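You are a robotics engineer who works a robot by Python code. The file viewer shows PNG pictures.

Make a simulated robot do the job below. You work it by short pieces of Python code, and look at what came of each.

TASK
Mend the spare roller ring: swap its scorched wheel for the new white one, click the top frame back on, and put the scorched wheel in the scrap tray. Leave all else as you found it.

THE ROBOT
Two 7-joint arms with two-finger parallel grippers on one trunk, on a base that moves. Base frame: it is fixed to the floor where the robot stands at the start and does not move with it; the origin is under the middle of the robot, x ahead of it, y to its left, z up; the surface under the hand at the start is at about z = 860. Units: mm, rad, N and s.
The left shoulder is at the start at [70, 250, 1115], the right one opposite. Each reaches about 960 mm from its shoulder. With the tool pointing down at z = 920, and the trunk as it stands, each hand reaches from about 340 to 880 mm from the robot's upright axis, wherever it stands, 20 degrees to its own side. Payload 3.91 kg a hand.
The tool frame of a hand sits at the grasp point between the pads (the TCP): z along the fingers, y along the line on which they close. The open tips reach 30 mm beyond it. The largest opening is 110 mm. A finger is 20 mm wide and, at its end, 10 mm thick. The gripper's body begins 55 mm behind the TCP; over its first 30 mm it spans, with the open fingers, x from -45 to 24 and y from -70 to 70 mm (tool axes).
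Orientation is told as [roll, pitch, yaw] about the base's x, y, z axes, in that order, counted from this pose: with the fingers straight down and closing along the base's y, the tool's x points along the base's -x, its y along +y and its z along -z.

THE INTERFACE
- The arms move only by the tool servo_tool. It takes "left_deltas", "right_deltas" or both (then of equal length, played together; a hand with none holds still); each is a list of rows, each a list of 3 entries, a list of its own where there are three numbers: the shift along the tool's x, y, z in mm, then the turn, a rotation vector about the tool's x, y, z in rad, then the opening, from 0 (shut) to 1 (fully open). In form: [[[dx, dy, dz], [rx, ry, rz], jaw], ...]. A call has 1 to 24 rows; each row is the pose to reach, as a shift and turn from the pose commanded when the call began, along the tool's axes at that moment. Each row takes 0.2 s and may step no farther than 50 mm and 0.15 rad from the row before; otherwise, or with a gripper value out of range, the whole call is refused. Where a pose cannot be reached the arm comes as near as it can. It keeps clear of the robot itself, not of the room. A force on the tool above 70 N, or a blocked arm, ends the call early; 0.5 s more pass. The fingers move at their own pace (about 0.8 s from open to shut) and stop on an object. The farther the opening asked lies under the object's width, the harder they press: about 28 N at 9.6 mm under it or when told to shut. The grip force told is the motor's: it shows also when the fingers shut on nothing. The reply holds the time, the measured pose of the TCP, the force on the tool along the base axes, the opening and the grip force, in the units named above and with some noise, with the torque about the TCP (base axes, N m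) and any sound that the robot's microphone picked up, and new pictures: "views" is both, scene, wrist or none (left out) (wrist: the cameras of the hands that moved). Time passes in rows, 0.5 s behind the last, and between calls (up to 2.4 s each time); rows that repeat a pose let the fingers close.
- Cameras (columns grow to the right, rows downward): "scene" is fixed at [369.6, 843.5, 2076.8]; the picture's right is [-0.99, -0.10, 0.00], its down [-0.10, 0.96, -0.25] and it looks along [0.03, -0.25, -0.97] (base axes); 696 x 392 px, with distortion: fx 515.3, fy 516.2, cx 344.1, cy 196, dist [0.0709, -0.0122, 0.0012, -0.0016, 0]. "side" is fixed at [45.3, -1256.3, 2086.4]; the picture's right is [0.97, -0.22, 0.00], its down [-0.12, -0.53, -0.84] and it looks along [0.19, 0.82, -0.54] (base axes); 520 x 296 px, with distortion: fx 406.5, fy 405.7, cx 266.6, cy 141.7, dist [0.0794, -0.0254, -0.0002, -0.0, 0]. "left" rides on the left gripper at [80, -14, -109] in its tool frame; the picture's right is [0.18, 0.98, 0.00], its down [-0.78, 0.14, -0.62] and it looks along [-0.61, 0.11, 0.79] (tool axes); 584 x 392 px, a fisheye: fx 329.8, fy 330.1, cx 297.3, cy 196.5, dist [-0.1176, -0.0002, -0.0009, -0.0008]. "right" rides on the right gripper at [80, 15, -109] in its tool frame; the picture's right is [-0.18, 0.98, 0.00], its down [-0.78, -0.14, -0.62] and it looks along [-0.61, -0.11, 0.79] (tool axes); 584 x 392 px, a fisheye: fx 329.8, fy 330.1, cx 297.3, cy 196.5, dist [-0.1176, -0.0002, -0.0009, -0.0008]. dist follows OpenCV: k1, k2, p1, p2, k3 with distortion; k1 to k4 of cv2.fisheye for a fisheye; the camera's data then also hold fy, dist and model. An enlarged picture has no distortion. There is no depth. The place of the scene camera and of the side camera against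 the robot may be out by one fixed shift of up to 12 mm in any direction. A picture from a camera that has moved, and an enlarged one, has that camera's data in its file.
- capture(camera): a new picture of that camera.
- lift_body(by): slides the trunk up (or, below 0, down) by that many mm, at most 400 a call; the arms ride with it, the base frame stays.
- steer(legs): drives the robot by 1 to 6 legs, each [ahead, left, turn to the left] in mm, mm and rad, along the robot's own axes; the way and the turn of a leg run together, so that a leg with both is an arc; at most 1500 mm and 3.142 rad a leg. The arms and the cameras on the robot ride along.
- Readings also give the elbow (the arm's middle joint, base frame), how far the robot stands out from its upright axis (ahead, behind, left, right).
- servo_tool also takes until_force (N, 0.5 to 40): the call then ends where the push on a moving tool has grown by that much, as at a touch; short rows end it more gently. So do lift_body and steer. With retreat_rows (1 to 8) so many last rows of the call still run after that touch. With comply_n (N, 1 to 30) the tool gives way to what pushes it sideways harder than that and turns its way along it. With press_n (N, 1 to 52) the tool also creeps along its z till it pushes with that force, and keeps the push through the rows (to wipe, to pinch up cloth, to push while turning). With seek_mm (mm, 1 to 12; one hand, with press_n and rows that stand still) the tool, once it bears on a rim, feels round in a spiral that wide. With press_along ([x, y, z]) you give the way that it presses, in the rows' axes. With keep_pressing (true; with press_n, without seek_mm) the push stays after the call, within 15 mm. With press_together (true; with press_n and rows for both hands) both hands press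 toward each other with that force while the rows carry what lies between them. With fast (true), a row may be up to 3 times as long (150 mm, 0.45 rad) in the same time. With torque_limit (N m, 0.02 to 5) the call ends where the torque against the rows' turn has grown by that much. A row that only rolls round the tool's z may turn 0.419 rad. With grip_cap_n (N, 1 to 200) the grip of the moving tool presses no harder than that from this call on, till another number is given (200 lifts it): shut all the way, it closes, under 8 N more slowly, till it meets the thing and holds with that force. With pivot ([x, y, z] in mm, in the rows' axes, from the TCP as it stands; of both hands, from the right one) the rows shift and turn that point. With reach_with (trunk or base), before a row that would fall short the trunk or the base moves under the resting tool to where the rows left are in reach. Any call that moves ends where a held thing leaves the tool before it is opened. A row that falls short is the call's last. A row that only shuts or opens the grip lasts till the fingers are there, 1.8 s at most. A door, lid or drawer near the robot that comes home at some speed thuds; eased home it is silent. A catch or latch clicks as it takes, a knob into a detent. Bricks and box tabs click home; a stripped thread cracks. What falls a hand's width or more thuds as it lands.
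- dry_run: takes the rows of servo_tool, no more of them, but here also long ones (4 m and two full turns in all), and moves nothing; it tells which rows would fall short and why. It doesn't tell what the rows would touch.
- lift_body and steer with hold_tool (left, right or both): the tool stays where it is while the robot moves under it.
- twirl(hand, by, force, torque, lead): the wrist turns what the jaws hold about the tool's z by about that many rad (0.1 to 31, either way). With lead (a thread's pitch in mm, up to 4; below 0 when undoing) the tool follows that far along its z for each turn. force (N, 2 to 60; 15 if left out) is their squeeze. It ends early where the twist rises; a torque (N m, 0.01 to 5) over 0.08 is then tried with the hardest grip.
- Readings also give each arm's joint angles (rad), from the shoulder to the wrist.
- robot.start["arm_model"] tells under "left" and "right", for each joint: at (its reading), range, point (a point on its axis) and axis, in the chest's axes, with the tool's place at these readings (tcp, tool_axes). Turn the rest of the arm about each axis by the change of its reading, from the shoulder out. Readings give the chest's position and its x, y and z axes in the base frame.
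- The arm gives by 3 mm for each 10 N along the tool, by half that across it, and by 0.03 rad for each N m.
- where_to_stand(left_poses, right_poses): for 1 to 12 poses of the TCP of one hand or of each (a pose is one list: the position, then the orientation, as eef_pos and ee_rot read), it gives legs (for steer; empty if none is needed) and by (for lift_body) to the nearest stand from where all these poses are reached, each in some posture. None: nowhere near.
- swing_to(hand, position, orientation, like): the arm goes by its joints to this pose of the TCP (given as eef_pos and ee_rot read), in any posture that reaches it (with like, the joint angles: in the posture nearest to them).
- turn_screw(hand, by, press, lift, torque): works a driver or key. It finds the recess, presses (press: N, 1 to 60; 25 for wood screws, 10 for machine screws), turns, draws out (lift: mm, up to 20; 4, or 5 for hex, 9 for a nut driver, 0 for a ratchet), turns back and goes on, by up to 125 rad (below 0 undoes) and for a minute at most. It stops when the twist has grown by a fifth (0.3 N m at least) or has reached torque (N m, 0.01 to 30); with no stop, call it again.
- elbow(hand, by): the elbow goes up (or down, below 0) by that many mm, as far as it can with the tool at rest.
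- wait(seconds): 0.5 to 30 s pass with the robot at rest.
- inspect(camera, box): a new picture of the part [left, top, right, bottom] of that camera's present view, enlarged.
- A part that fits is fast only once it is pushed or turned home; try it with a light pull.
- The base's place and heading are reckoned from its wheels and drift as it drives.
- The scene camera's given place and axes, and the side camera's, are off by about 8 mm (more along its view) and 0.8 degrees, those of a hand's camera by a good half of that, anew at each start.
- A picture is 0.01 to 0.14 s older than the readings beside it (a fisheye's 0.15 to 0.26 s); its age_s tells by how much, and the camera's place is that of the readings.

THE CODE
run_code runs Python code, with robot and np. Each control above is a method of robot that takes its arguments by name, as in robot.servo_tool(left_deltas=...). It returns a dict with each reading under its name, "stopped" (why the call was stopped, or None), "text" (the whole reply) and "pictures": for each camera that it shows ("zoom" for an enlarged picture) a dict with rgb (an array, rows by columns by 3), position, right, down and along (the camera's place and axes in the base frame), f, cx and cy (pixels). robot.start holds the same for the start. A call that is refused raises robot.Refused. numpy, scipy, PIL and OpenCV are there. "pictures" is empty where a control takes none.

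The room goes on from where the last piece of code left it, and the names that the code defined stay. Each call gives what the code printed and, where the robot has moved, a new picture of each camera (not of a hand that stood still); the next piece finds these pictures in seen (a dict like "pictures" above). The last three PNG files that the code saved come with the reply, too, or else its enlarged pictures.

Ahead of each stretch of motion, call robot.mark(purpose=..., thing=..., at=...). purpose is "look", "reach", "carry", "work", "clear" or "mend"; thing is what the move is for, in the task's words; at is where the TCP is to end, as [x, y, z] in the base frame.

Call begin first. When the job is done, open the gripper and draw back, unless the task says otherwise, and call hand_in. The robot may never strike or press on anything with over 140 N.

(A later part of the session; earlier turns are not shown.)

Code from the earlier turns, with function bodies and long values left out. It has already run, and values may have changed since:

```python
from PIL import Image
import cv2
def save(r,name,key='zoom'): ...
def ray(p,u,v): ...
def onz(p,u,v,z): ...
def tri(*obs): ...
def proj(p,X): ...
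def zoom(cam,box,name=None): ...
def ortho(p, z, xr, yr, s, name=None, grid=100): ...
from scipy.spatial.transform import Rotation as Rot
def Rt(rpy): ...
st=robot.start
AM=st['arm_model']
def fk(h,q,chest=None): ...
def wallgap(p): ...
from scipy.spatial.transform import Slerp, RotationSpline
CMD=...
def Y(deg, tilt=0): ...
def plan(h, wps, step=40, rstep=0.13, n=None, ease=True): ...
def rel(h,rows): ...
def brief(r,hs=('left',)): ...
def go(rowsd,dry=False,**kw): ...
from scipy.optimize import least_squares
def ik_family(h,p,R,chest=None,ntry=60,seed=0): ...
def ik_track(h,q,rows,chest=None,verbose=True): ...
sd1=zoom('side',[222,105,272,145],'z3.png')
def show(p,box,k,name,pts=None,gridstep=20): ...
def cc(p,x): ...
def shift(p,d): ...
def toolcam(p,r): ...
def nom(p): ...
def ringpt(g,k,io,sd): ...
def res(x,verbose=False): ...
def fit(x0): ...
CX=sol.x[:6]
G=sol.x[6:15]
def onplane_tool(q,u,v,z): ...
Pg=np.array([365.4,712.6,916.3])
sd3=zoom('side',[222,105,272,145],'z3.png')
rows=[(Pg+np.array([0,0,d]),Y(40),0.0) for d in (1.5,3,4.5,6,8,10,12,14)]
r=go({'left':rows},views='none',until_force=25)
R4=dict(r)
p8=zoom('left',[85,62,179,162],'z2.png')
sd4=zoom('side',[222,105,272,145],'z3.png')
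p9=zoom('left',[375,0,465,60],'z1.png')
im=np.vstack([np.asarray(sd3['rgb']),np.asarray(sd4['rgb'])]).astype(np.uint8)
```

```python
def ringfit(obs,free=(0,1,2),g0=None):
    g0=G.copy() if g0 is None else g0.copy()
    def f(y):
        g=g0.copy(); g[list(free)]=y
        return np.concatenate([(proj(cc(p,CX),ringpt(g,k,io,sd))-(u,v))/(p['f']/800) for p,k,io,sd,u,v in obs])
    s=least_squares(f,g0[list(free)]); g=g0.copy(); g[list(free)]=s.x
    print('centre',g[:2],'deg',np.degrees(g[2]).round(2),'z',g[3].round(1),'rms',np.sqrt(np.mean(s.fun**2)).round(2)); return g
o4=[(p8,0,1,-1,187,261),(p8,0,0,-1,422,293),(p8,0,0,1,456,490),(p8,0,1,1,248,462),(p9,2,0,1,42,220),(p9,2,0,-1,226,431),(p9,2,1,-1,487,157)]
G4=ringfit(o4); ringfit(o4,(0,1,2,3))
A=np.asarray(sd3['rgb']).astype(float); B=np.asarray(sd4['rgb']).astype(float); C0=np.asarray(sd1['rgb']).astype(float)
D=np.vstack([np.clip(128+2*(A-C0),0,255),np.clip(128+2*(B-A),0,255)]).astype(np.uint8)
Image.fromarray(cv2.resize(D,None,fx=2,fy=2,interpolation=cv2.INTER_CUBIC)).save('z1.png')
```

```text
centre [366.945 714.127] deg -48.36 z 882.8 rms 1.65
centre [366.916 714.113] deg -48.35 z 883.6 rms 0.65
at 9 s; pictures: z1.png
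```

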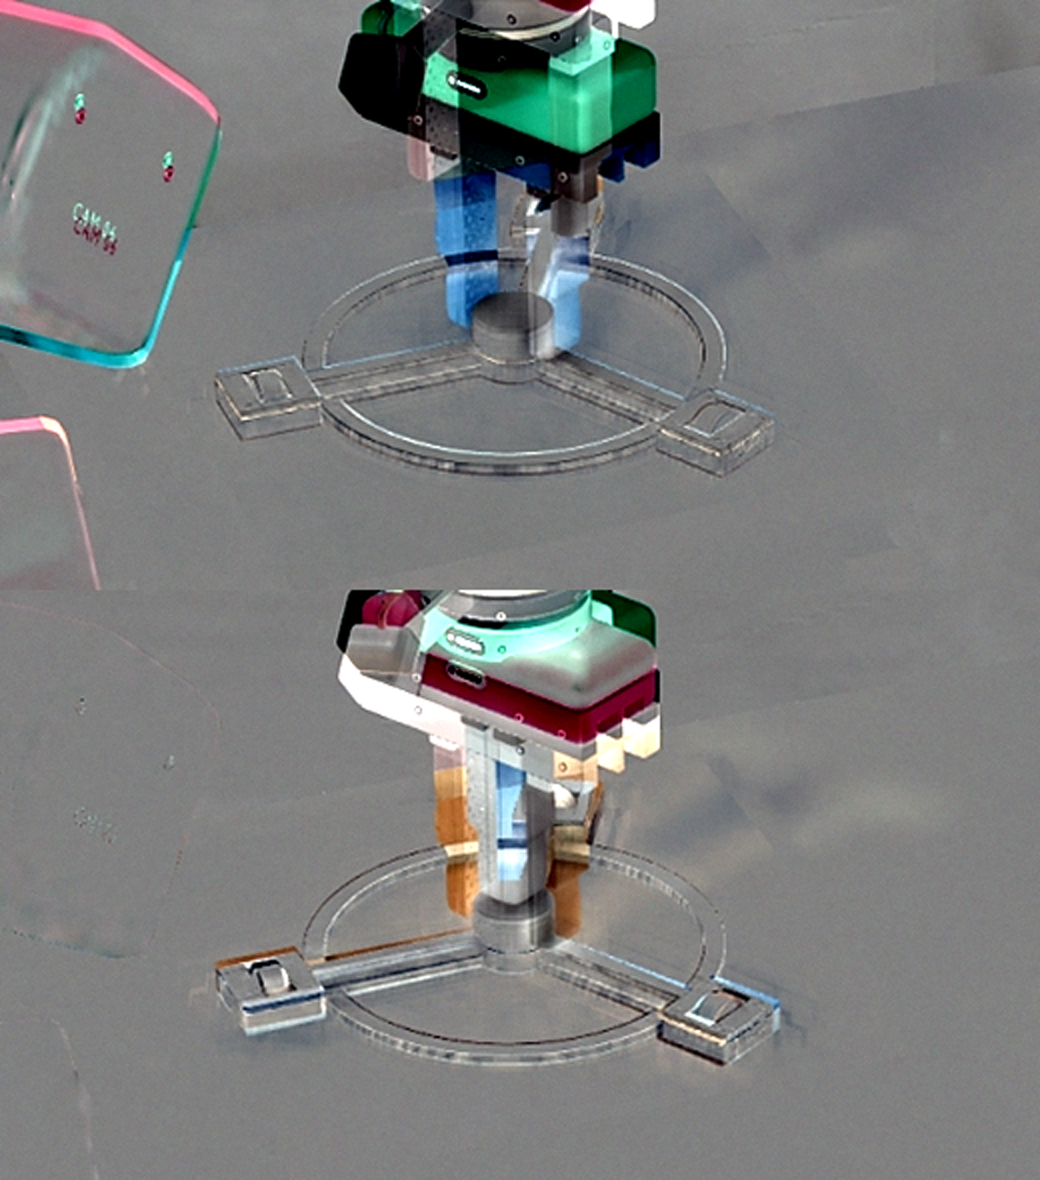

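```python
robot.mark(purpose='mend',thing='top frame',at=[366,713,914])
Pg=np.array([365.8,713.0,914.0])
up=CMD['left'][0].copy()
rows=[(up,Y(40),0.25),(np.array([365.8,713,929]),Y(40),0.42),(np.array([365.8,713,925]),Y(40),0.42)]+[(np.array([365.8,713,z]),Y(40),0.42) for z in (921,918,916.5,915.5,914.7,914,913.3,912.6)]
r=go({'left':rows},views='none',until_force=2.5)
R5=dict(r)
h5=zoom('left',[225,105,370,225],'z1.png')
sd5=zoom('side',[222,105,272,145],'z3.png')
```

```text
left pos [365.3, 713.7, 915.8] rot [-0.004, -0.001, 0.695] F [0.0, 0.7, 2.4] T [-0.02, -0.04, -0.01] w 45.9 grip 0.1
  q [1.491, 1.805, -1.51, 1.676, 1.59, -1.545, 0.565] elbow [-4.3, 643.7, 1116.0] wallgap 156
  t 12.3 stopped stopped in row 11 (left hand): the force on the tool changed by as much as was asked; the commanded pose now lies on the row's line, as far along as the tool got chest [4.5, 1.7, 1107.7] ["left joints allow a turn about the tool's z of: [3.491, -2.443]", "stopped in row 11 (left hand): the force on the tool changed by as much as was asked; the commanded pose now lies on the row's line, as far along as the tool got"]
at 12 s; pictures: scene, left, side, z1.png, z3.png
```

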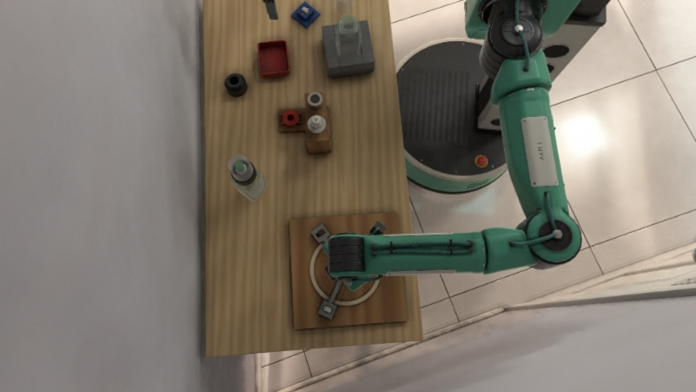

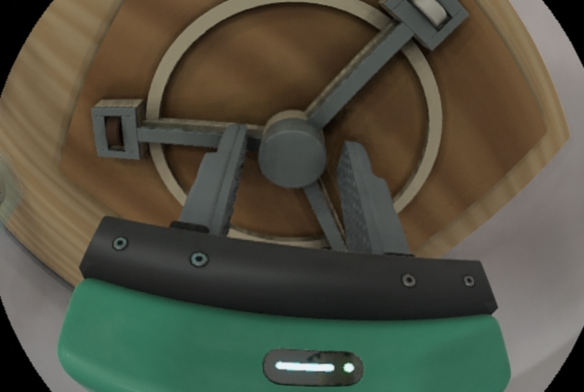

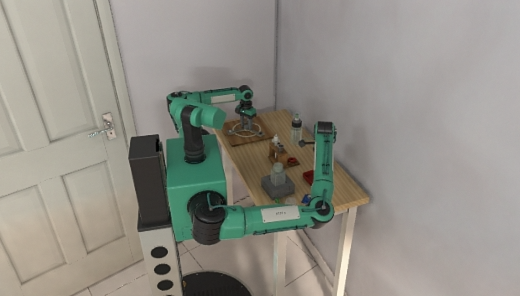

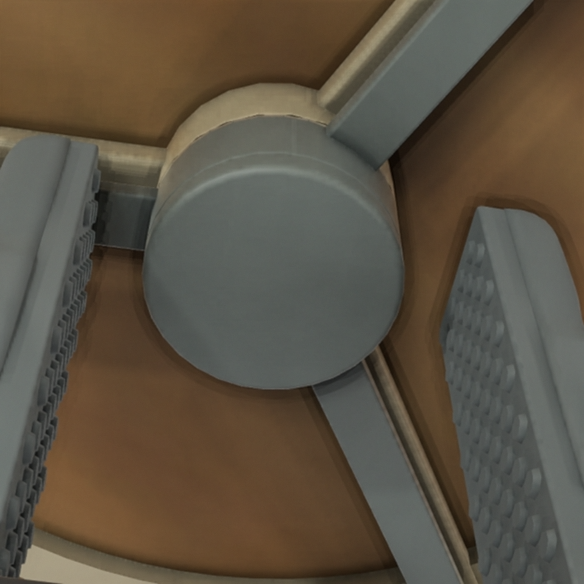

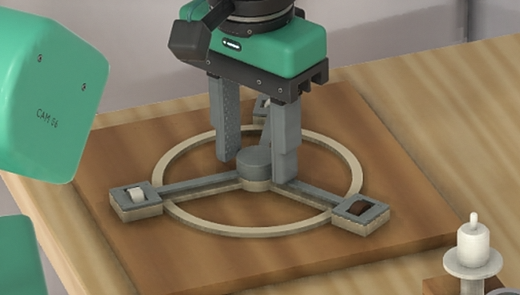

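```python
CMD['left'][1]=Y(40); CMD['left'][0]=np.array([365.6,713.4,915.0])
Pg=CMD['left'][0]+Y(40)@np.array([0,-0.8,-0.7])
r=go({'left':[(Pg,Y(40),0.36),(Pg,Y(40),0.0)]},views='none')
R6=dict(r); h6=zoom('left',[225,105,370,225]); sd6=zoom('side',[222,105,272,145])
robot.mark(purpose='work',thing='top frame',at=[366,713,925])
rows=[(Pg+np.array([0,0,d]),Y(40),0.0) for d in (2,4,4,4)]
r=go({'left':rows},views='none')
R7=dict(r); h7=zoom('left',[225,105,370,225]); sd7=zoom('side',[222,105,272,145])
Image.fromarray(np.hstack([h6['rgb'],h7['rgb']]).astype(np.uint8)).save('z1.png')
im=np.vstack([np.asarray(sd6['rgb']),np.asarray(sd7['rgb'])]).astype(np.uint8)
Image.fromarray(cv2.resize(im,None,fx=2,fy=2,interpolation=cv2.INTER_CUBIC)).save('z2.png')
```

```text
left pos [365.1, 712.7, 915.5] rot [-0.001, 0.0, 0.696] F [-0.5, -0.4, 0.7] T [0.03, -0.01, 0.01] w 30.5 grip 28.7
  q [1.489, 1.805, -1.508, 1.679, 1.587, -1.548, 0.569] elbow [-4.3, 643.7, 1116.0] wallgap 156
  t 12.9 stopped None chest [4.6, 1.8, 1107.7] ["left joints allow a turn about the tool's z of: [3.491, -2.443]"]
left pos [366.8, 712.0, 919.1] rot [-0.001, 0.001, 0.696] F [0.9, 0.5, -0.8] T [0.01, 0.01, 0.04] w 30.5 grip 27.9
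  q [1.491, 1.805, -1.499, 1.679, 1.587, -1.557, 0.571] elbow [-4.3, 643.7, 1116.0] wallgap 156
  t 13.8 stopped None chest [4.6, 1.9, 1107.7] ["left joints allow a turn about the tool's z of: [3.491, -2.443]"]
at 14 s; pictures: scene, left, side, z1.png, z2.png
```

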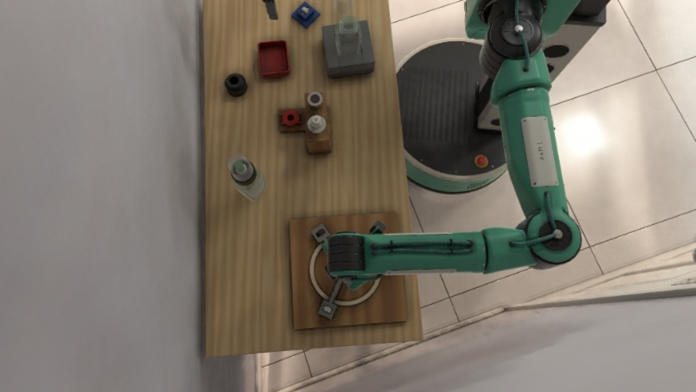

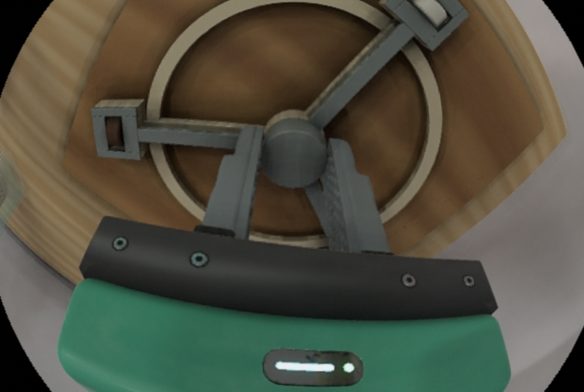

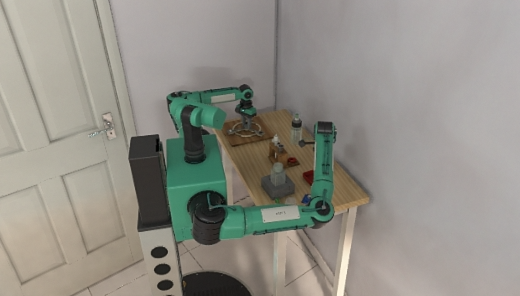

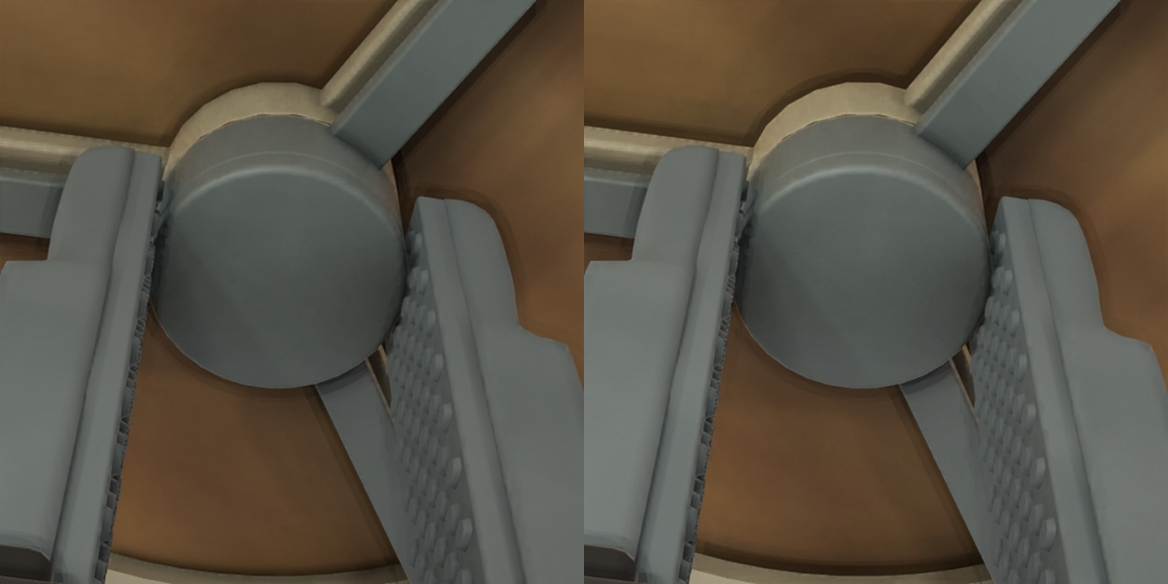

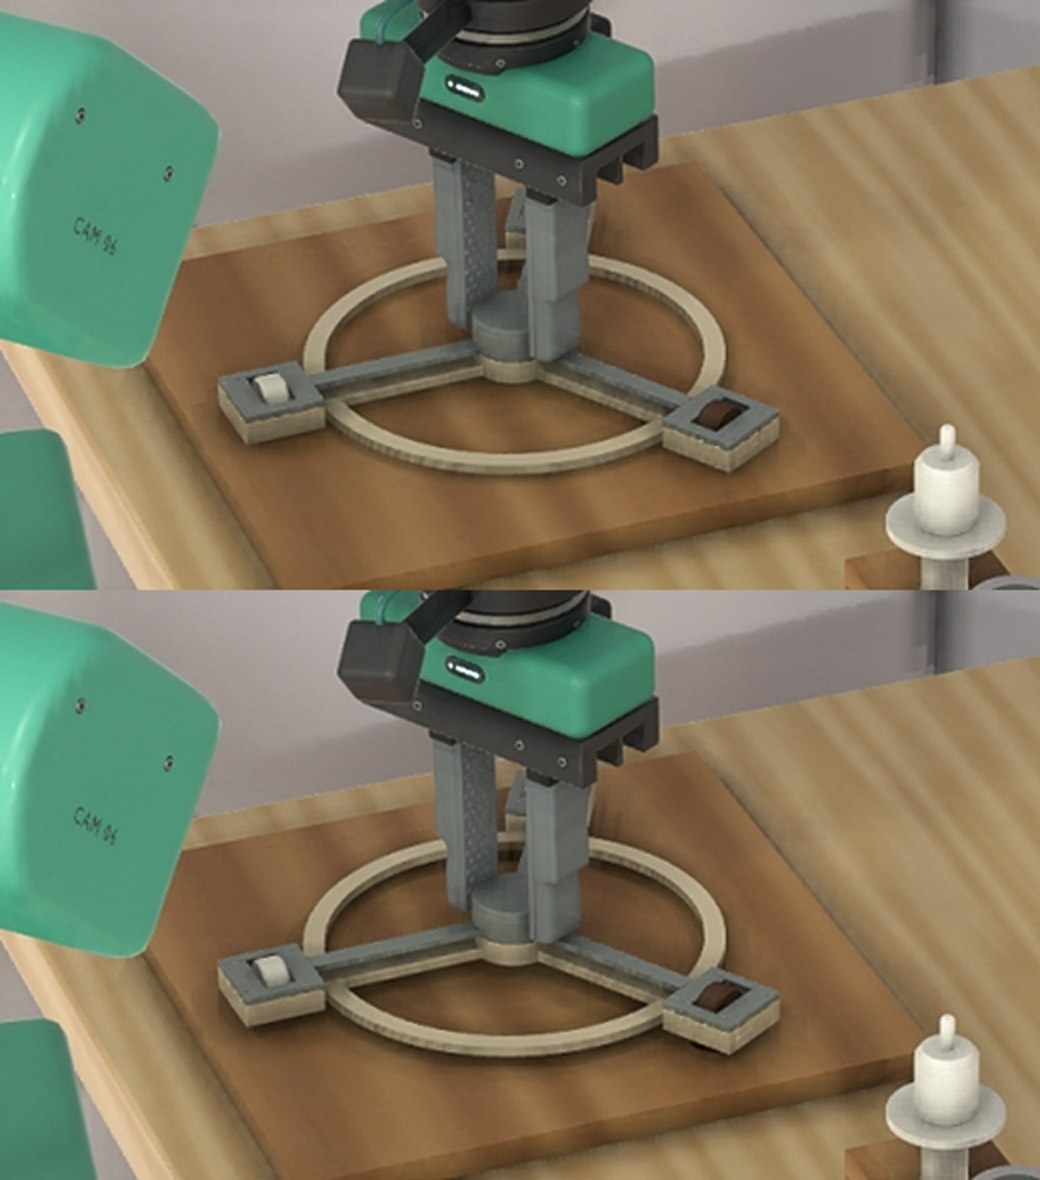

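```python
C0=np.array(st['chest position'],float)
def fkb(h,q,stand):
    # stand: x,y,heading,dz
    m=AM[h]; R=np.eye(3); t=np.zeros(3); pts=[]
    for i in range(7):
        p=PT[h][i]; ax=AX[h][i]; pts.append(R@p+t)
        a_=q[i]-m['at'][i]; K=KX[h][i]; Ri=np.eye(3)+np.sin(a_)*K+(1-np.cos(a_))*K@K
        t=R@(p-Ri@p)+t; R=R@Ri
    tcp=R@np.array(m['tcp'])+t; A=R@np.array(m['tool_axes']).T
    c_,s_=np.cos(stand[2]),np.sin(stand[2]); B=np.array([[c_,-s_,0],[s_,c_,0],[0,0,1]]); C=B@np.array(st['chest axes']).T
    o=B@C0+np.array([stand[0],stand[1],stand[3]])
    return C@tcp+o, C@A, [C@p+o for p in pts]
PT={h:np.array(AM[h]['point']) for h in AM}; AX={h:np.array(AM[h]['axis'])/np.linalg.norm(AM[h]['axis'],axis=1)[:,None] for h in AM}
KX={h:[np.array([[0,-a_[2],a_[1]],[a_[2],0,-a_[0]],[-a_[1],a_[0],0]]) for a_ in AX[h]] for h in AM}
def rerr(A,R):
    E=A.T@R; return 0.5*np.array([E[2,1]-E[1,2],E[0,2]-E[2,0],E[1,0]-E[0,1]])
def ikb(h,q0,p,R,stand,ez=None):
    lo,hi=np.array(AM[h]['range']).T; q0=np.clip(q0,lo+1e-4,hi-1e-4)
    def f(q):
        t,A,pts=fkb(h,q,stand); e=[] if ez is None else [(pts[3][2]-ez)/1000]
        return np.r_[(t-p)/200,rerr(A,R),0.01*(q-q0),e]
    q=least_squares(f,q0,bounds=(lo,hi)).x; t,A,pts=fkb(h,q,stand)
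    return q,np.linalg.norm(t-p)+200*np.linalg.norm(rerr(A,R)),pts
def margin(h,q):
    lo,hi=np.array(AM[h]['range']).T; m=np.minimum(q-lo,hi-q); return round(m.min(),2),int(m.argmin())+1
def showq(tag,h,q,e,pts): print(tag,q.round(2),'err',round(e,1),'elb',pts[3].round(0),'gap',round(wallgap(pts[3])),'marg',margin(h,q))
q=np.array(R7['left_joint angles'])
hub=np.array([365.5,713,916.])
for dz,dirn in ((120,1),(250,-1),(350,-1)):
    print('--- trunk',dz,'elbow',dirn)
    for stand in ((20,200,np.radians(15),dz),(20,170,np.radians(22),dz)):
        qq=q.copy(); s0=np.array([0,0,0,dz])
        # go to the stand by min-norm steps, then swivel
        for u in np.linspace(0,1,8):
            qq,e,pts=ikb('left',qq,hub,Y(40-90*u),np.array([stand[0]*u,stand[1]*u,stand[2]*u,dz*u]))
        showq('stand',"left",qq,e,pts)
        z=pts[3][2]
        for k in range(1,10):
            qq,e,pts=ikb('left',qq,hub,Y(-50),stand,ez=z+dirn*40*k)
            if k>=4: showq(k,'left',qq,e,pts)
```

```text
--- trunk 120 elbow 1
stand [ 1.35  1.31 -1.68  2.02  1.38 -1.31 -0.4 ] err 0.0 elb [  40.  859. 1205.] gap -21 marg (np.float64(0.5), 4)
4 [ 2.07  1.14 -2.57  2.01  1.53 -1.01 -0.35] err 2.6 elb [  87.  849. 1305.] gap 8 marg (np.float64(0.0), 3)
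5 [ 2.07  1.13 -2.57  2.01  1.54 -1.01 -0.35] err 4.3 elb [  88.  849. 1306.] gap 9 marg (np.float64(0.0), 3)
6 [ 2.07  1.13 -2.57  2.01  1.54 -1.02 -0.35] err 6.0 elb [  90.  848. 1307.] gap 11 marg (np.float64(0.0), 3)
7 [ 2.07  1.12 -2.57  2.01  1.55 -1.02 -0.35] err 7.6 elb [  92.  848. 1308.] gap 12 marg (np.float64(0.0), 3)
8 [ 2.07  1.12 -2.57  2.01  1.55 -1.02 -0.35] err 9.3 elb [  94.  847. 1309.] gap 13 marg (np.float64(0.0), 3)
9 [ 2.07  1.12 -2.57  2.    1.55 -1.02 -0.35] err 10.9 elb [  95.  847. 1310.] gap 14 marg (np.float64(0.0), 3)
stand [ 1.36  1.14 -1.66  1.88  1.4  -1.34 -0.5 ] err 0.0 elb [  24.  826. 1195.] gap 3 marg (np.float64(0.64), 4)
4 [ 2.03  0.93 -2.57  1.88  1.68 -0.91 -0.48] err 0.8 elb [  86.  806. 1331.] gap 48 marg (np.float64(0.0), 3)
5 [ 2.03  0.92 -2.57  1.88  1.68 -0.92 -0.48] err 2.2 elb [  87.  805. 1331.] gap 48 marg (np.float64(0.0), 3)
6 [ 2.04  0.92 -2.57  1.88  1.69 -0.92 -0.48] err 3.6 elb [  88.  805. 1332.] gap 49 marg (np.float64(0.0), 3)
7 [ 2.04  0.92 -2.57  1.87  1.69 -0.92 -0.48] err 5.0 elb [  89.  804. 1333.] gap 50 marg (np.float64(0.0), 3)
8 [ 2.04  0.92 -2.57  1.87  1.69 -0.92 -0.48] err 6.3 elb [  89.  804. 1333.] gap 50 marg (np.float64(0.0), 3)
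9 [ 2.04  0.91 -2.57  1.87  1.69 -0.93 -0.48] err 7.7 elb [  90.  804. 1334.] gap 51 marg (np.float64(0.0), 3)
--- trunk 250 elbow -1
stand [ 1.2   1.18 -1.83  1.84  1.24 -1.04 -0.36] err 0.0 elb [  80.  851. 1298.] gap 4 marg (np.float64(0.67), 4)
4 [ 0.22  0.96 -0.52  1.84  0.94 -1.52 -0.62] err 0.0 elb [   5.  790. 1138.] gap 27 marg (np.float64(0.49), 6)
5 [ 0.13  0.84 -0.34  1.84  0.84 -1.63 -0.71] err 0.0 elb [  -2.  758. 1098.] gap 53 marg (np.float64(0.38), 6)
6 [ 0.08  0.7  -0.17  1.84  0.71 -1.74 -0.83] err 0.0 elb [  -2.  717. 1058.] gap 90 marg (np.float64(0.27), 6)
7 [ 0.06  0.51 -0.01  1.84  0.54 -1.86 -0.99] err 0.0 elb [   9.  661. 1018.] gap 146 marg (np.float64(0.15), 6)
8 [ 0.09  0.23  0.22  1.84  0.22 -1.97 -1.3 ] err 0.0 elb [ 50. 566. 980.] gap 249 marg (np.float64(0.04), 6)
9 [ 0.14  0.06  0.36  1.84  0.01 -1.99 -1.5 ] err 0.5 elb [ 85. 510. 972.] gap 315 marg (np.float64(0.02), 6)
stand [ 1.21  1.03 -1.79  1.71  1.29 -1.09 -0.49] err 0.0 elb [  57.  815. 1283.] gap 26 marg (np.float64(0.78), 3)
4 [ 0.42  0.86 -0.66  1.71  0.92 -1.56 -0.73] err 0.0 elb [  -3.  748. 1124.] gap 62 marg (np.float64(0.45), 6)
5 [ 0.32  0.74 -0.45  1.71  0.8  -1.67 -0.83] err 0.0 elb [  -4.  714. 1084.] gap 92 marg (np.float64(0.34), 6)
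6 [ 0.25  0.59 -0.25  1.71  0.64 -1.78 -0.96] err 0.0 elb [   3.  668. 1044.] gap 137 marg (np.float64(0.22), 6)
7 [ 0.21  0.37 -0.03  1.71  0.39 -1.9  -1.18] err 0.0 elb [  28.  599. 1004.] gap 210 marg (np.float64(0.11), 6)
8 [ 0.24  0.08  0.24  1.71  0.02 -1.96 -1.5 ] err 0.5 elb [ 83. 506. 983.] gap 317 marg (np.float64(0.05), 6)
9 [ 0.25  0.07  0.26  1.71  0.   -1.96 -1.52] err 1.4 elb [ 86. 501. 983.] gap 323 marg (np.float64(0.05), 6)
--- trunk 350 elbow -1
stand [ 1.08  1.04 -1.91  1.63  1.19 -0.85 -0.35] err 0.0 elb [ 119.  833. 1356.] gap 37 marg (np.float64(0.66), 3)
4 [ 0.17  0.84 -0.57  1.63  0.81 -1.36 -0.71] err 0.0 elb [   9.  757. 1196.] gap 59 marg (np.float64(0.64), 6)
5 [ 0.08  0.7  -0.34  1.63  0.68 -1.48 -0.84] err 0.0 elb [  -2.  714. 1156.] gap 93 marg (np.float64(0.53), 6)
6 [ 0.03  0.51 -0.12  1.63  0.51 -1.59 -1.  ] err 0.0 elb [  -0.  656. 1116.] gap 146 marg (np.float64(0.42), 6)
7 [ 0.03  0.23  0.17  1.63  0.22 -1.7  -1.29] err 0.0 elb [  29.  560. 1077.] gap 245 marg (np.float64(0.31), 6)
8 [ 0.09  0.04  0.36  1.63  0.01 -1.73 -1.5 ] err 0.4 elb [  67.  496. 1069.] gap 319 marg (np.float64(0.28), 6)
9 [ 0.09  0.03  0.37  1.63  0.   -1.72 -1.51] err 0.8 elb [  68.  494. 1068.] gap 322 marg (np.float64(0.28), 6)
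stand [ 1.1   0.91 -1.86  1.5   1.26 -0.9  -0.51] err 0.0 elb [  90.  796. 1340.] gap 58 marg (np.float64(0.7), 3)
4 [ 0.34  0.73 -0.64  1.5   0.79 -1.41 -0.84] err 0.0 elb [   3.  710. 1180.] gap 98 marg (np.float64(0.6), 6)
5 [ 0.24  0.58 -0.39  1.5   0.62 -1.52 -0.98] err 0.0 elb [  -0.  663. 1140.] gap 140 marg (np.float64(0.49), 6)
6 [ 0.17  0.37 -0.11  1.5   0.39 -1.64 -1.18] err 0.0 elb [  15.  593. 1101.] gap 209 marg (np.float64(0.37), 6)
7 [ 0.19  0.07  0.24  1.5   0.02 -1.7  -1.5 ] err 0.3 elb [  67.  495. 1077.] gap 320 marg (np.float64(0.31), 6)
8 [ 0.2   0.05  0.26  1.5   0.   -1.7  -1.52] err 1.1 elb [  70.  489. 1077.] gap 327 marg (np.float64(0.31), 6)
9 [ 0.19  0.05  0.26  1.5   0.   -1.7  -1.52] err 1.9 elb [  70.  489. 1077.] gap 327 marg (np.float64(0.31), 6)
at 14 s; pictures: none, as the robot has not moved
```

```python
def track(h,q,seq,tag='',every=1):
    for i,(p,R,stand) in enumerate(seq):
        q,e,pts=ikb(h,q,np.array(p,float),R,stand)
        if i%every==0 or i==len(seq)-1: showq(tag+str(np.round(p)),h,q,e,pts)
    return q
DZ=300; STAND=np.array([20,250,np.radians(20),DZ])
hp=hub+np.array([0,0,50])
ql=track('left',q,[(hp,Y(40-40*u),np.array([0,0,0,0])) for u in np.linspace(0,1,4)],'rise',5)
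ql=track('left',ql,[(hp,Y(0),np.array([0,0,0,DZ*u])) for u in np.linspace(0,1,12)],'lift',4)
z=fkb('left',ql,np.array([0,0,0,DZ]))[2][3][2]
for k in range(1,11):
    ql2,e,pts=ikb('left',ql if k==1 else ql2,hp,Y(0),np.array([0,0,0,DZ]),ez=z-25*k); showq(k,'left',ql2,e,pts)
    if k==8: qsave=ql2.copy()
ql3=track('left',qsave,[(hp,Y(0),np.r_[STAND[:3]*u,DZ]) for u in np.linspace(0,1,16)],'steer',3)
ql4=track('left',ql3,[(hp+(hub-hp)*u,Y(-50*u),STAND) for u in np.linspace(0,1,4)],'down',3)
```

```text
rise[366. 713. 966.] [ 1.52  1.79 -1.43  1.66  1.59 -1.66  0.57] err 0.0 elb [   3.  646. 1121.] gap 157 marg (np.float64(0.34), 6)
rise[366. 713. 966.] [ 1.52  1.79 -1.43  1.66  1.59 -1.66 -0.13] err 0.0 elb [   3.  646. 1121.] gap 157 marg (np.float64(0.34), 6)
lift[366. 713. 966.] [ 1.52  1.79 -1.43  1.66  1.59 -1.66 -0.13] err 0.0 elb [   3.  646. 1121.] gap 157 marg (np.float64(0.34), 6)
lift[366. 713. 966.] [ 1.43  1.77 -1.64  1.65  1.58 -1.37 -0.13] err 0.0 elb [   9.  647. 1231.] gap 158 marg (np.float64(0.64), 6)
lift[366. 713. 966.] [ 1.32  1.68 -1.83  1.56  1.61 -1.07 -0.13] err 0.0 elb [  46.  651. 1334.] gap 171 marg (np.float64(0.74), 3)
lift[366. 713. 966.] [ 1.22  1.55 -1.95  1.43  1.68 -0.85 -0.15] err 0.0 elb [  92.  651. 1399.] gap 191 marg (np.float64(0.62), 3)
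1 [ 0.5   1.55 -1.21  1.43  1.66 -0.87 -0.15] err 1.3 elb [  89.  650. 1393.] gap 189 marg (np.float64(1.02), 2)
2 [-0.49  1.41 -0.04  1.43  1.49 -1.03 -0.15] err 0.3 elb [  57.  646. 1349.] gap 180 marg (np.float64(0.66), 1)
3 [-0.49  1.33  0.06  1.44  1.41 -1.11 -0.16] err 0.0 elb [  43.  640. 1324.] gap 179 marg (np.float64(0.66), 1)
4 [-0.47  1.26  0.13  1.44  1.33 -1.19 -0.18] err 0.0 elb [  33.  633. 1299.] gap 182 marg (np.float64(0.69), 1)
5 [-0.43  1.19  0.18  1.44  1.25 -1.26 -0.2 ] err 0.0 elb [  26.  623. 1274.] gap 187 marg (np.float64(0.72), 1)
6 [-0.39  1.11  0.24  1.44  1.17 -1.34 -0.23] err 0.0 elb [  21.  612. 1249.] gap 195 marg (np.float64(0.67), 6)
7 [-0.35  1.04  0.29  1.43  1.09 -1.41 -0.27] err 0.0 elb [  19.  599. 1224.] gap 206 marg (np.float64(0.6), 6)
8 [-0.31  0.97  0.35  1.43  1.01 -1.48 -0.31] err 0.0 elb [  21.  585. 1199.] gap 220 marg (np.float64(0.52), 6)
9 [-0.26  0.89  0.41  1.43  0.92 -1.56 -0.36] err 0.0 elb [  25.  568. 1174.] gap 237 marg (np.float64(0.45), 6)
10 [-0.2   0.81  0.47  1.43  0.81 -1.63 -0.42] err 0.0 elb [  34.  548. 1149.] gap 258 marg (np.float64(0.38), 6)
steer[366. 713. 966.] [-0.31  0.97  0.35  1.43  1.01 -1.48 -0.31] err 0.0 elb [  21.  585. 1199.] gap 220 marg (np.float64(0.52), 6)
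steer[366. 713. 966.] [-0.2   0.93  0.2   1.57  0.95 -1.54 -0.19] err 0.0 elb [   6.  626. 1181.] gap 176 marg (np.float64(0.47), 6)
steer[366. 713. 966.] [-0.08  0.87  0.05  1.67  0.88 -1.6  -0.09] err 0.0 elb [  -2.  663. 1159.] gap 139 marg (np.float64(0.41), 6)
steer[366. 713. 966.] [ 0.03  0.79 -0.09  1.76  0.8  -1.67 -0.01] err 0.0 elb [  -4.  694. 1134.] gap 110 marg (np.float64(0.34), 6)
steer[366. 713. 966.] [ 0.12  0.7  -0.22  1.82  0.72 -1.74  0.05] err 0.0 elb [  -2.  720. 1110.] gap 87 marg (np.float64(0.27), 6)
steer[366. 713. 966.] [ 0.19  0.59 -0.35  1.86  0.64 -1.8   0.11] err 0.0 elb [   2.  742. 1089.] gap 69 marg (np.float64(0.21), 6)
down[366. 713. 966.] [ 0.19  0.59 -0.35  1.86  0.64 -1.8   0.11] err 0.0 elb [   2.  742. 1089.] gap 69 marg (np.float64(0.21), 6)
down[366. 713. 916.] [ 0.25  0.71 -0.58  1.77  0.72 -1.58 -0.66] err 0.0 elb [   1.  778. 1118.] gap 36 marg (np.float64(0.43), 6)
at 14 s; pictures: none, as the robot has not moved
```

```python
def margin(h,q):
    lo,hi=np.array(AM[h]['range']).T; m=np.minimum(q-lo,hi-q); return float(round(m.min(),2)),int(m.argmin())+1
DZ=300; STAND=np.array([40,205,np.radians(24),DZ])
hp=hub+np.array([0,0,45])
ql=track('left',q,[(hp,Y(40-90*u),np.array([0,0,0,0])) for u in np.linspace(0,1,4)],'rise',5)
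ql=track('left',ql,[(hp,Y(-50),np.array([0,0,0,DZ*u])) for u in np.linspace(0,1,12)],'lift',20)
z=fkb('left',ql,np.array([0,0,0,DZ]))[2][3][2]; QS={}
ql2=ql
for k in range(1,15):
    ql2,e,pts=ikb('left',ql2,hp,Y(-50),np.array([0,0,0,DZ]),ez=z-25*k); QS[k]=ql2
    if k>9: showq(k,'left',ql2,e,pts)
for k in (12,13):
    print('tuck',k)
    ql3=track('left',QS[k],[(hp,Y(-50),np.r_[STAND[:3]*u,DZ]) for u in np.linspace(0,1,16)],'steer',5)
    ql4=track('left',ql3,[(hp+(hub-hp)*u,Y(-50),STAND) for u in np.linspace(0,1,4)],'down',5)
    park=np.array([237,690,950.])
    ql5=track('left',ql4,[(hub+(park-hub)*u,Y(-50),STAND) for u in np.linspace(0,1,6)],'park',6)
# right arm
qr=np.array(R7['right_joint angles'])
t,A,pts=fkb('right',qr,STAND); print('right after ride',t.round(0),pts[3].round(0))
er=np.array([np.cos(np.radians(-48.4)),np.sin(np.radians(-48.4)),0])
RH=Y(131.6,-42); edge=np.array([365.5,713,876])+53*er; PH=edge-RH@np.array([10,0,30]); print('hold TCP',PH, RH[:,2])
def seq(p0,R0_,p1,R1_,n=10):
    s=Slerp([0,1],Rot.from_matrix([R0_,R1_])); return [(p0+(np.array(p1)-p0)*u,s([u]).as_matrix()[0],STAND) for u in np.linspace(0,1,n)[1:]]
qr1=track('right',qr,seq(t,A,PH+[20,-20,60],RH,16),'tohold',4)
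qr2=track('right',qr1,seq(PH+[20,-20,60],RH,PH,RH,4),'hold',4)
pk=np.array([432,638,915.])
qr3=track('right',qr2,seq(PH,RH,pk+[0,0,40],Y(41.6),10)+seq(pk+[0,0,40],Y(41.6),pk,Y(41.6),3),'pocket',4)
qr4=track('right',qr3,seq(pk,Y(41.6),[450,520,1080],Y(60),6)+seq(np.array([450,520,1080]),Y(60),[520,180,1080],Y(125),10)+seq(np.array([520,180,1080]),Y(125),[530,65,915],Y(140),6),'new',4)
```

```text
rise[366. 713. 961.] [ 1.52  1.79 -1.44  1.66  1.59 -1.65  0.57] err 0.0 elb [   2.  646. 1121.] gap 157 marg (0.36, 6)
rise[366. 713. 961.] [ 1.52  1.79 -1.44  1.66  1.59 -1.65 -1.  ] err 0.0 elb [   2.  646. 1121.] gap 157 marg (0.36, 6)
lift[366. 713. 961.] [ 1.52  1.79 -1.44  1.66  1.59 -1.65 -1.  ] err 0.0 elb [   2.  646. 1121.] gap 157 marg (0.36, 6)
lift[366. 713. 961.] [ 1.21  1.54 -1.95  1.43  1.69 -0.84 -1.03] err 0.0 elb [  96.  650. 1397.] gap 192 marg (0.61, 3)
10 [-0.2   0.81  0.47  1.43  0.81 -1.62 -1.3 ] err 0.0 elb [  34.  547. 1147.] gap 260 marg (0.39, 6)
11 [-0.13  0.72  0.54  1.43  0.69 -1.69 -1.38] err 0.0 elb [  48.  524. 1122.] gap 287 marg (0.32, 6)
12 [-0.05  0.63  0.64  1.43  0.53 -1.76 -1.48] err 0.0 elb [  71.  495. 1097.] gap 322 marg (0.24, 6)
13 [ 0.08  0.5   0.77  1.43  0.3  -1.83 -1.65] err 0.0 elb [ 111.  455. 1073.] gap 375 marg (0.17, 6)
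14 [ 0.24  0.37  0.94  1.43  0.02 -1.87 -1.86] err 0.5 elb [ 167.  413. 1062.] gap 438 marg (0.14, 6)
tuck 12
steer[366. 713. 961.] [-0.05  0.63  0.64  1.43  0.53 -1.76 -1.48] err 0.0 elb [  71.  495. 1097.] gap 322 marg (0.24, 6)
steer[366. 713. 961.] [ 0.05  0.51  0.42  1.6   0.46 -1.84 -1.37] err 0.0 elb [  52.  532. 1071.] gap 281 marg (0.17, 6)
steer[366. 713. 961.] [ 0.12  0.39  0.2   1.71  0.37 -1.9  -1.29] err 0.0 elb [  42.  563. 1051.] gap 248 marg (0.11, 6)
steer[366. 713. 961.] [ 0.16  0.26 -0.02  1.78  0.27 -1.94 -1.22] err 0.0 elb [  36.  589. 1036.] gap 223 marg (0.07, 6)
down[366. 713. 961.] [ 0.16  0.26 -0.02  1.78  0.27 -1.94 -1.22] err 0.0 elb [  36.  589. 1036.] gap 223 marg (0.07, 6)
down[366. 713. 916.] [ 0.13  0.25 -0.03  1.7   0.26 -1.82 -1.23] err 0.0 elb [  27.  581. 1033.] gap 226 marg (0.19, 6)
park[366. 713. 916.] [ 0.13  0.25 -0.03  1.7   0.26 -1.82 -1.23] err 0.0 elb [  27.  581. 1033.] gap 226 marg (0.19, 6)
park[237. 690. 950.] [-0.18  0.3   0.12  2.07  0.34 -1.91 -1.25] err 0.0 elb [ -92.  554. 1036.] gap 200 marg (0.1, 6)
tuck 13
steer[366. 713. 961.] [ 0.08  0.5   0.77  1.43  0.3  -1.83 -1.65] err 0.0 elb [ 111.  455. 1073.] gap 375 marg (0.17, 6)
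steer[366. 713. 961.] [ 0.14  0.35  0.57  1.6   0.23 -1.9  -1.56] err 0.0 elb [  93.  483. 1049.] gap 343 marg (0.11, 6)
steer[366. 713. 961.] [ 0.17  0.21  0.36  1.71  0.14 -1.95 -1.49] err 0.0 elb [  80.  507. 1034.] gap 315 marg (0.06, 6)
steer[366. 713. 961.] [ 0.18  0.07  0.15  1.78  0.05 -1.97 -1.43] err 0.0 elb [  70.  528. 1026.] gap 291 marg (0.04, 6)
down[366. 713. 961.] [ 0.18  0.07  0.15  1.78  0.05 -1.97 -1.43] err 0.0 elb [  70.  528. 1026.] gap 291 marg (0.04, 6)
down[366. 713. 916.] [ 0.14  0.07  0.14  1.7   0.05 -1.85 -1.43] err 0.0 elb [  60.  521. 1023.] gap 294 marg (0.16, 6)
park[366. 713. 916.] [ 0.14  0.07  0.14  1.7   0.05 -1.85 -1.43] err 0.0 elb [  60.  521. 1023.] gap 294 marg (0.16, 6)
park[237. 690. 950.] [-0.14  0.09  0.26  2.07  0.13 -1.96 -1.49] err 0.0 elb [ -47.  485. 1018.] gap 281 marg (0.05, 6)
right after ride [ 538.  531. 1325.] [ 553.  195. 1359.]
hold TCP [409.082 663.913 904.986] [-0.444  0.5   -0.743]
tohold[ 530.  538. 1301.] [ 1.37 -0.02 -1.09  1.38  1.23 -1.94  1.16] err 0.0 elb [ 553.  189. 1343.] gap 804 marg (0.06, 6)
tohold[ 501.  569. 1205.] [ 1.2   0.03 -1.18  1.49  1.13 -1.61  0.72] err 0.0 elb [ 546.  165. 1279.] gap 823 marg (0.39, 6)
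tohold[ 472.  599. 1109.] [ 1.05  0.04 -1.26  1.44  1.12 -1.28  0.16] err 0.0 elb [ 525.  149. 1222.] gap 828 marg (0.45, 2)
tohold[ 444.  629. 1013.] [ 0.92 -0.02 -1.29  1.2   1.28 -1.04 -0.59] err 0.0 elb [ 486.  162. 1176.] gap 799 marg (0.38, 2)
tohold[429. 644. 965.] [ 0.86 -0.11 -1.27  0.99  1.41 -1.02 -1.06] err 0.0 elb [ 456.  187. 1161.] gap 765 marg (0.29, 2)
hold[422. 651. 945.] [ 0.84 -0.15 -1.27  0.92  1.41 -1.   -1.11] err 0.0 elb [ 444.  197. 1157.] gap 750 marg (0.25, 2)
hold[409. 664. 905.] [ 0.8  -0.24 -1.27  0.74  1.43 -0.95 -1.22] err 0.0 elb [ 416.  222. 1153.] gap 716 marg (0.17, 2)
pocket[412. 661. 911.] [ 0.81 -0.2  -1.31  0.85  1.31 -0.92 -0.9 ] err 0.0 elb [ 425.  211. 1151.] gap 729 marg (0.2, 2)
pocket[422. 650. 933.] [ 0.86 -0.21 -1.37  0.99  0.9  -1.12  0.17] err 0.0 elb [ 433.  220. 1165.] gap 725 marg (0.19, 2)
pocket[432. 638. 955.] [ 0.92 -0.36 -1.33  0.81  0.81 -1.47  0.82] err 0.0 elb [ 410.  272. 1197.] gap 668 marg (0.04, 2)
pocket[432. 638. 915.] [ 0.89 -0.4  -1.35  0.67  0.8  -1.37  0.77] err 0.0 elb [ 392.  280. 1191.] gap 653 marg (0.0, 2)
new[436. 614. 948.] [ 0.9  -0.28 -1.35  0.92  0.82 -1.48  0.79] err 0.0 elb [ 425.  247. 1183.] gap 697 marg (0.12, 2)
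new[ 450.  520. 1080.] [ 1.    0.   -1.28  1.51  0.97 -1.78  0.73] err 0.0 elb [ 508.  160. 1203.] gap 811 marg (0.23, 6)
new[ 481.  369. 1080.] [ 0.99  0.4  -1.31  1.91  1.07 -1.75  0.26] err 0.0 elb [ 551.    9. 1214.] gap 966 marg (0.26, 6)
new[ 512.  218. 1080.] [ 0.99  0.82 -1.33  2.16  1.14 -1.62 -0.36] err 0.0 elb [ 539. -152. 1261.] gap 1107 marg (0.36, 4)
new[526. 111. 981.] [ 0.83  1.07 -1.44  2.11  0.99 -1.31 -0.83] err 0.0 elb [ 487. -242. 1276.] gap 1166 marg (0.41, 4)
new[530.  65. 915.] [ 0.75  1.11 -1.5   1.99  0.92 -1.13 -1.01] err 0.0 elb [ 469. -260. 1273.] gap 1174 marg (0.52, 4)
at 14 s; pictures: none, as the robot has not moved
```

```python
for STAND in (np.array([40,270,np.radians(22),340]),np.array([30,290,np.radians(22),350]),np.array([50,260,np.radians(26),340])):
    DZ=STAND[3]; print('=====',STAND)
    ql=track('left',q,[(hp,Y(40-90*u),np.array([0,0,0,0])) for u in np.linspace(0,1,4)][1:]+[(hp,Y(-50),np.array([0,0,0,DZ*u])) for u in np.linspace(0,1,12)],'lift',100)
    z=fkb('left',ql,np.array([0,0,0,DZ]))[2][3][2]; ql2=ql
    for k in range(1,13):
        ql2,e,pts=ikb('left',ql2,hp,Y(-50),np.array([0,0,0,DZ]),ez=z-25.5*k)
    ql3=track('left',ql2,[(hp,Y(-50),np.r_[STAND[:3]*u,DZ]) for u in np.linspace(0,1,16)],'steer',100)
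    ql5=track('left',ql3,[(hub,Y(-50),STAND)]+[(hub+(park-hub)*u,Y(-50),STAND) for u in np.linspace(0,1,6)],'park',100)
    t,A,pts=fkb('right',qr,STAND); print('right after ride',t.round(0),pts[3].round(0))
    qr2=track('right',qr,seq(t,A,PH+[20,-20,60],RH,16)+seq(PH+[20,-20,60],RH,PH,RH,4),'hold',100)
    qr3=track('right',qr2,seq(PH,RH,pk+[0,0,40],Y(41.6),10)+seq(pk+[0,0,40],Y(41.6),pk,Y(41.6),3),'pocket',100)
    qr4=track('right',qr3,seq(pk,Y(41.6),[450,520,1080],Y(60),6)+seq(np.array([450,520,1080]),Y(60),[520,180,1080],Y(125),10)+seq(np.array([520,180,1080]),Y(125),[530,65,915],Y(140),6),'new',13)
```

```text
===== [ 40.    270.      0.384 340.   ]
lift[366. 713. 961.] [ 1.52  1.79 -1.44  1.66  1.59 -1.65  0.05] err 0.0 elb [   2.  646. 1121.] gap 157 marg (0.36, 6)
lift[366. 713. 961.] [ 1.14  1.46 -1.99  1.35  1.75 -0.74 -1.06] err 0.0 elb [ 122.  647. 1422.] gap 206 marg (0.58, 3)
steer[366. 713. 961.] [ 0.03  0.53  0.7   1.35  0.38 -1.71 -1.59] err 0.0 elb [  93.  464. 1117.] gap 360 marg (0.29, 6)
steer[366. 713. 961.] [ 0.05  0.06  0.05  1.83  0.06 -1.88 -1.29] err 0.0 elb [  39.  565. 1057.] gap 245 marg (0.13, 6)
park[366. 713. 916.] [ 0.03  0.05  0.05  1.73  0.05 -1.76 -1.3 ] err 0.0 elb [  31.  561. 1056.] gap 246 marg (0.25, 6)
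park[237. 690. 950.] [-0.28  0.08  0.13  2.1   0.11 -1.82 -1.34] err 0.0 elb [ -87.  526. 1066.] gap 227 marg (0.18, 6)
right after ride [ 549.  578. 1365.] [ 552.  242. 1399.]
hold[ 541.  583. 1338.] [ 1.36 -0.01 -1.09  1.4   1.23 -1.94  1.16] err 0.0 elb [ 554.  233. 1380.] gap 765 marg (0.06, 6)
hold[409. 664. 905.] [ 0.73 -0.11 -1.33  0.89  1.43 -0.91 -1.24] err 0.0 elb [ 422.  225. 1164.] gap 716 marg (0.29, 2)
pocket[412. 661. 911.] [ 0.74 -0.08 -1.36  0.98  1.3  -0.89 -0.91] err 0.0 elb [ 429.  214. 1164.] gap 728 marg (0.32, 2)
pocket[432. 638. 915.] [ 0.76 -0.26 -1.33  0.9   0.69 -1.4   0.79] err 0.0 elb [ 400.  277. 1182.] gap 659 marg (0.14, 2)
new[436. 614. 948.] [ 0.78 -0.16 -1.33  1.1   0.71 -1.5   0.79] err 0.0 elb [ 424.  246. 1179.] gap 697 marg (0.24, 2)
new[ 520.  180. 1080.] [ 0.88  1.05 -1.34  2.19  1.08 -1.46 -0.67] err 0.0 elb [ 480. -185. 1321.] gap 1111 marg (0.32, 4)
new[530.  65. 915.] [ 0.66  1.16 -1.5   1.89  0.91 -1.   -1.14] err 0.0 elb [ 435. -225. 1315.] gap 1129 marg (0.62, 4)
===== [ 30.    290.      0.384 350.   ]
lift[366. 713. 961.] [ 1.52  1.79 -1.44  1.66  1.59 -1.65  0.05] err 0.0 elb [   2.  646. 1121.] gap 157 marg (0.36, 6)
lift[366. 713. 961.] [ 1.12  1.44 -2.    1.32  1.77 -0.72 -1.07] err 0.0 elb [ 128.  645. 1427.] gap 210 marg (0.57, 3)
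steer[366. 713. 961.] [ 0.05  0.5   0.72  1.32  0.34 -1.7  -1.62] err 0.0 elb [ 100.  456. 1122.] gap 370 marg (0.31, 6)
steer[366. 713. 961.] [ 0.05 -0.01  0.05  1.81 -0.02 -1.86 -1.31] err 0.0 elb [  39.  560. 1066.] gap 250 marg (0.15, 6)
park[366. 713. 916.] [ 0.03 -0.01  0.05  1.7  -0.01 -1.73 -1.31] err 0.0 elb [  32.  557. 1066.] gap 250 marg (0.27, 6)
park[237. 690. 950.] [-0.28  0.01  0.11  2.08  0.04 -1.8  -1.36] err 0.0 elb [ -86.  520. 1075.] gap 233 marg (0.21, 6)
right after ride [ 539.  598. 1375.] [ 542.  262. 1409.]
hold[ 531.  601. 1348.] [ 1.36 -0.01 -1.09  1.4   1.23 -1.94  1.16] err 0.0 elb [ 544.  251. 1389.] gap 744 marg (0.06, 6)
hold[409. 664. 905.] [ 0.72 -0.07 -1.32  0.91  1.44 -0.92 -1.26] err 0.0 elb [ 416.  228. 1169.] gap 711 marg (0.33, 2)
pocket[412. 661. 911.] [ 0.72 -0.04 -1.35  1.01  1.31 -0.88 -0.94] err 0.0 elb [ 423.  217. 1169.] gap 724 marg (0.37, 2)
pocket[432. 638. 915.] [ 0.74 -0.2  -1.31  0.95  0.67 -1.4   0.78] err 0.0 elb [ 395.  277. 1182.] gap 657 marg (0.2, 2)
new[436. 614. 948.] [ 0.75 -0.11 -1.31  1.14  0.7  -1.5   0.77] err 0.0 elb [ 418.  247. 1180.] gap 694 marg (0.29, 2)
new[ 520.  180. 1080.] [ 0.84  1.1  -1.32  2.17  1.07 -1.42 -0.73] err 0.0 elb [ 459. -180. 1336.] gap 1098 marg (0.35, 4)
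new[530.  65. 915.] [ 0.63  1.17 -1.48  1.85  0.94 -0.96 -1.2 ] err 0.0 elb [ 419. -211. 1327.] gap 1109 marg (0.67, 4)
===== [ 50.    260.      0.454 340.   ]
lift[366. 713. 961.] [ 1.52  1.79 -1.44  1.66  1.59 -1.65  0.05] err 0.0 elb [   2.  646. 1121.] gap 157 marg (0.36, 6)
lift[366. 713. 961.] [ 1.14  1.46 -1.99  1.35  1.75 -0.74 -1.06] err 0.0 elb [ 122.  647. 1422.] gap 206 marg (0.58, 3)
steer[366. 713. 961.] [ 0.03  0.53  0.7   1.35  0.38 -1.71 -1.59] err 0.0 elb [  93.  464. 1117.] gap 360 marg (0.29, 6)
steer[366. 713. 961.] [ 0.09  0.05  0.    1.79  0.05 -1.88 -1.32] err 0.0 elb [  42.  558. 1059.] gap 253 marg (0.13, 6)
park[366. 713. 916.] [ 0.06  0.05 -0.    1.69  0.05 -1.76 -1.32] err 0.0 elb [  35.  553. 1057.] gap 254 marg (0.25, 6)
park[237. 690. 950.] [-0.24  0.09  0.09  2.07  0.11 -1.83 -1.36] err 0.0 elb [ -82.  518. 1063.] gap 237 marg (0.17, 6)
right after ride [ 536.  603. 1365.] [ 563.  268. 1399.]
hold[ 529.  606. 1338.] [ 1.36 -0.01 -1.09  1.4   1.23 -1.95  1.16] err 0.0 elb [ 565.  258. 1380.] gap 747 marg (0.06, 6)
hold[409. 664. 905.] [ 0.73 -0.05 -1.33  0.96  1.42 -0.88 -1.16] err 0.0 elb [ 446.  220. 1161.] gap 731 marg (0.35, 2)
pocket[412. 661. 911.] [ 0.74 -0.02 -1.36  1.04  1.27 -0.86 -0.84] err 0.0 elb [ 453.  211. 1162.] gap 742 marg (0.38, 2)
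pocket[432. 638. 915.] [ 0.75 -0.21 -1.3   0.96  0.67 -1.42  0.84] err 0.0 elb [ 418.  274. 1175.] gap 669 marg (0.2, 2)
new[436. 614. 948.] [ 0.76 -0.11 -1.29  1.15  0.7  -1.52  0.83] err 0.0 elb [ 442.  245. 1172.] gap 705 marg (0.29, 2)
new[ 520.  180. 1080.] [ 0.82  1.12 -1.31  2.25  1.06 -1.44 -0.6 ] err 0.0 elb [ 505. -186. 1327.] gap 1123 marg (0.26, 4)
new[530.  65. 915.] [ 0.59  1.22 -1.48  1.95  0.87 -0.97 -1.05] err 0.0 elb [ 463. -225. 1326.] gap 1141 marg (0.57, 4)
at 14 s; pictures: none, as the robot has not moved
```

```python
robot.mark(purpose='clear',thing='roller ring',at=[366,713,962])
rows=[(Pg+[0,0,1.5],Y(40),0.0),(Pg+[0,0,0.2],Y(40),0.0),(Pg+[0,0,0.2],Y(40),0.42),(Pg+[0,0,0.2],Y(40),0.42),(Pg+[0,0,6],Y(40),0.42)]
n=12
for i in range(1,n+1):
    u=i/n; rows.append((Pg+[0,0,6+(962-Pg[2]-6)*(1-(1-u)**2)],Y(40-88.4*u),0.42))
r=go({'left':rows},views='none')
R8=dict(r)
```

```text
left pos [365.9, 713.4, 961.8] rot [-0.007, -0.001, -0.848] F [0.6, 0.1, 0.0] T [0.0, -0.03, 0.01] w 46.3 grip 0.0
  q [1.44, 1.796, -1.339, 1.663, 1.613, -1.672, -0.976] elbow [2.9, 642.9, 1118.3] wallgap 159
  t 17.8 stopped None chest [4.3, 2.7, 1103.5] ["left joints allow a turn about the tool's z of: [1.92, -3.84]"]
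at 18 s; pictures: scene, left, side
```

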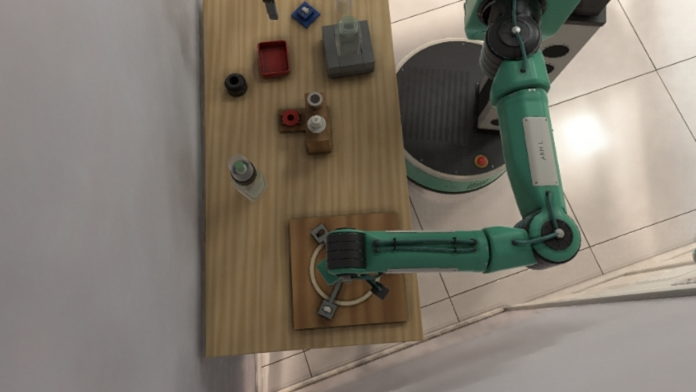

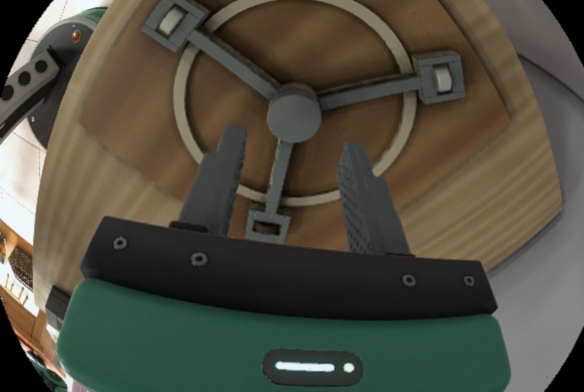

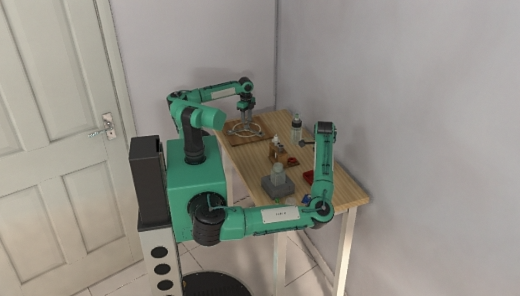

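```python
a1=zoom('left',[135,0,215,60],'z1.png'); a2=zoom('left',[405,40,477,112],'z2.png'); a3=zoom('left',[225,75,335,245],'z3.png')
rw2=zoom('right',[185,0,290,70]); rt=zoom('right',[350,15,490,145]); rf1=zoom('right',[140,140,210,210]); rf2=zoom('right',[385,100,455,170])
RR0=dict(R8)
```

```text
at 18 s; pictures: z1.png, z2.png, z3.png
```

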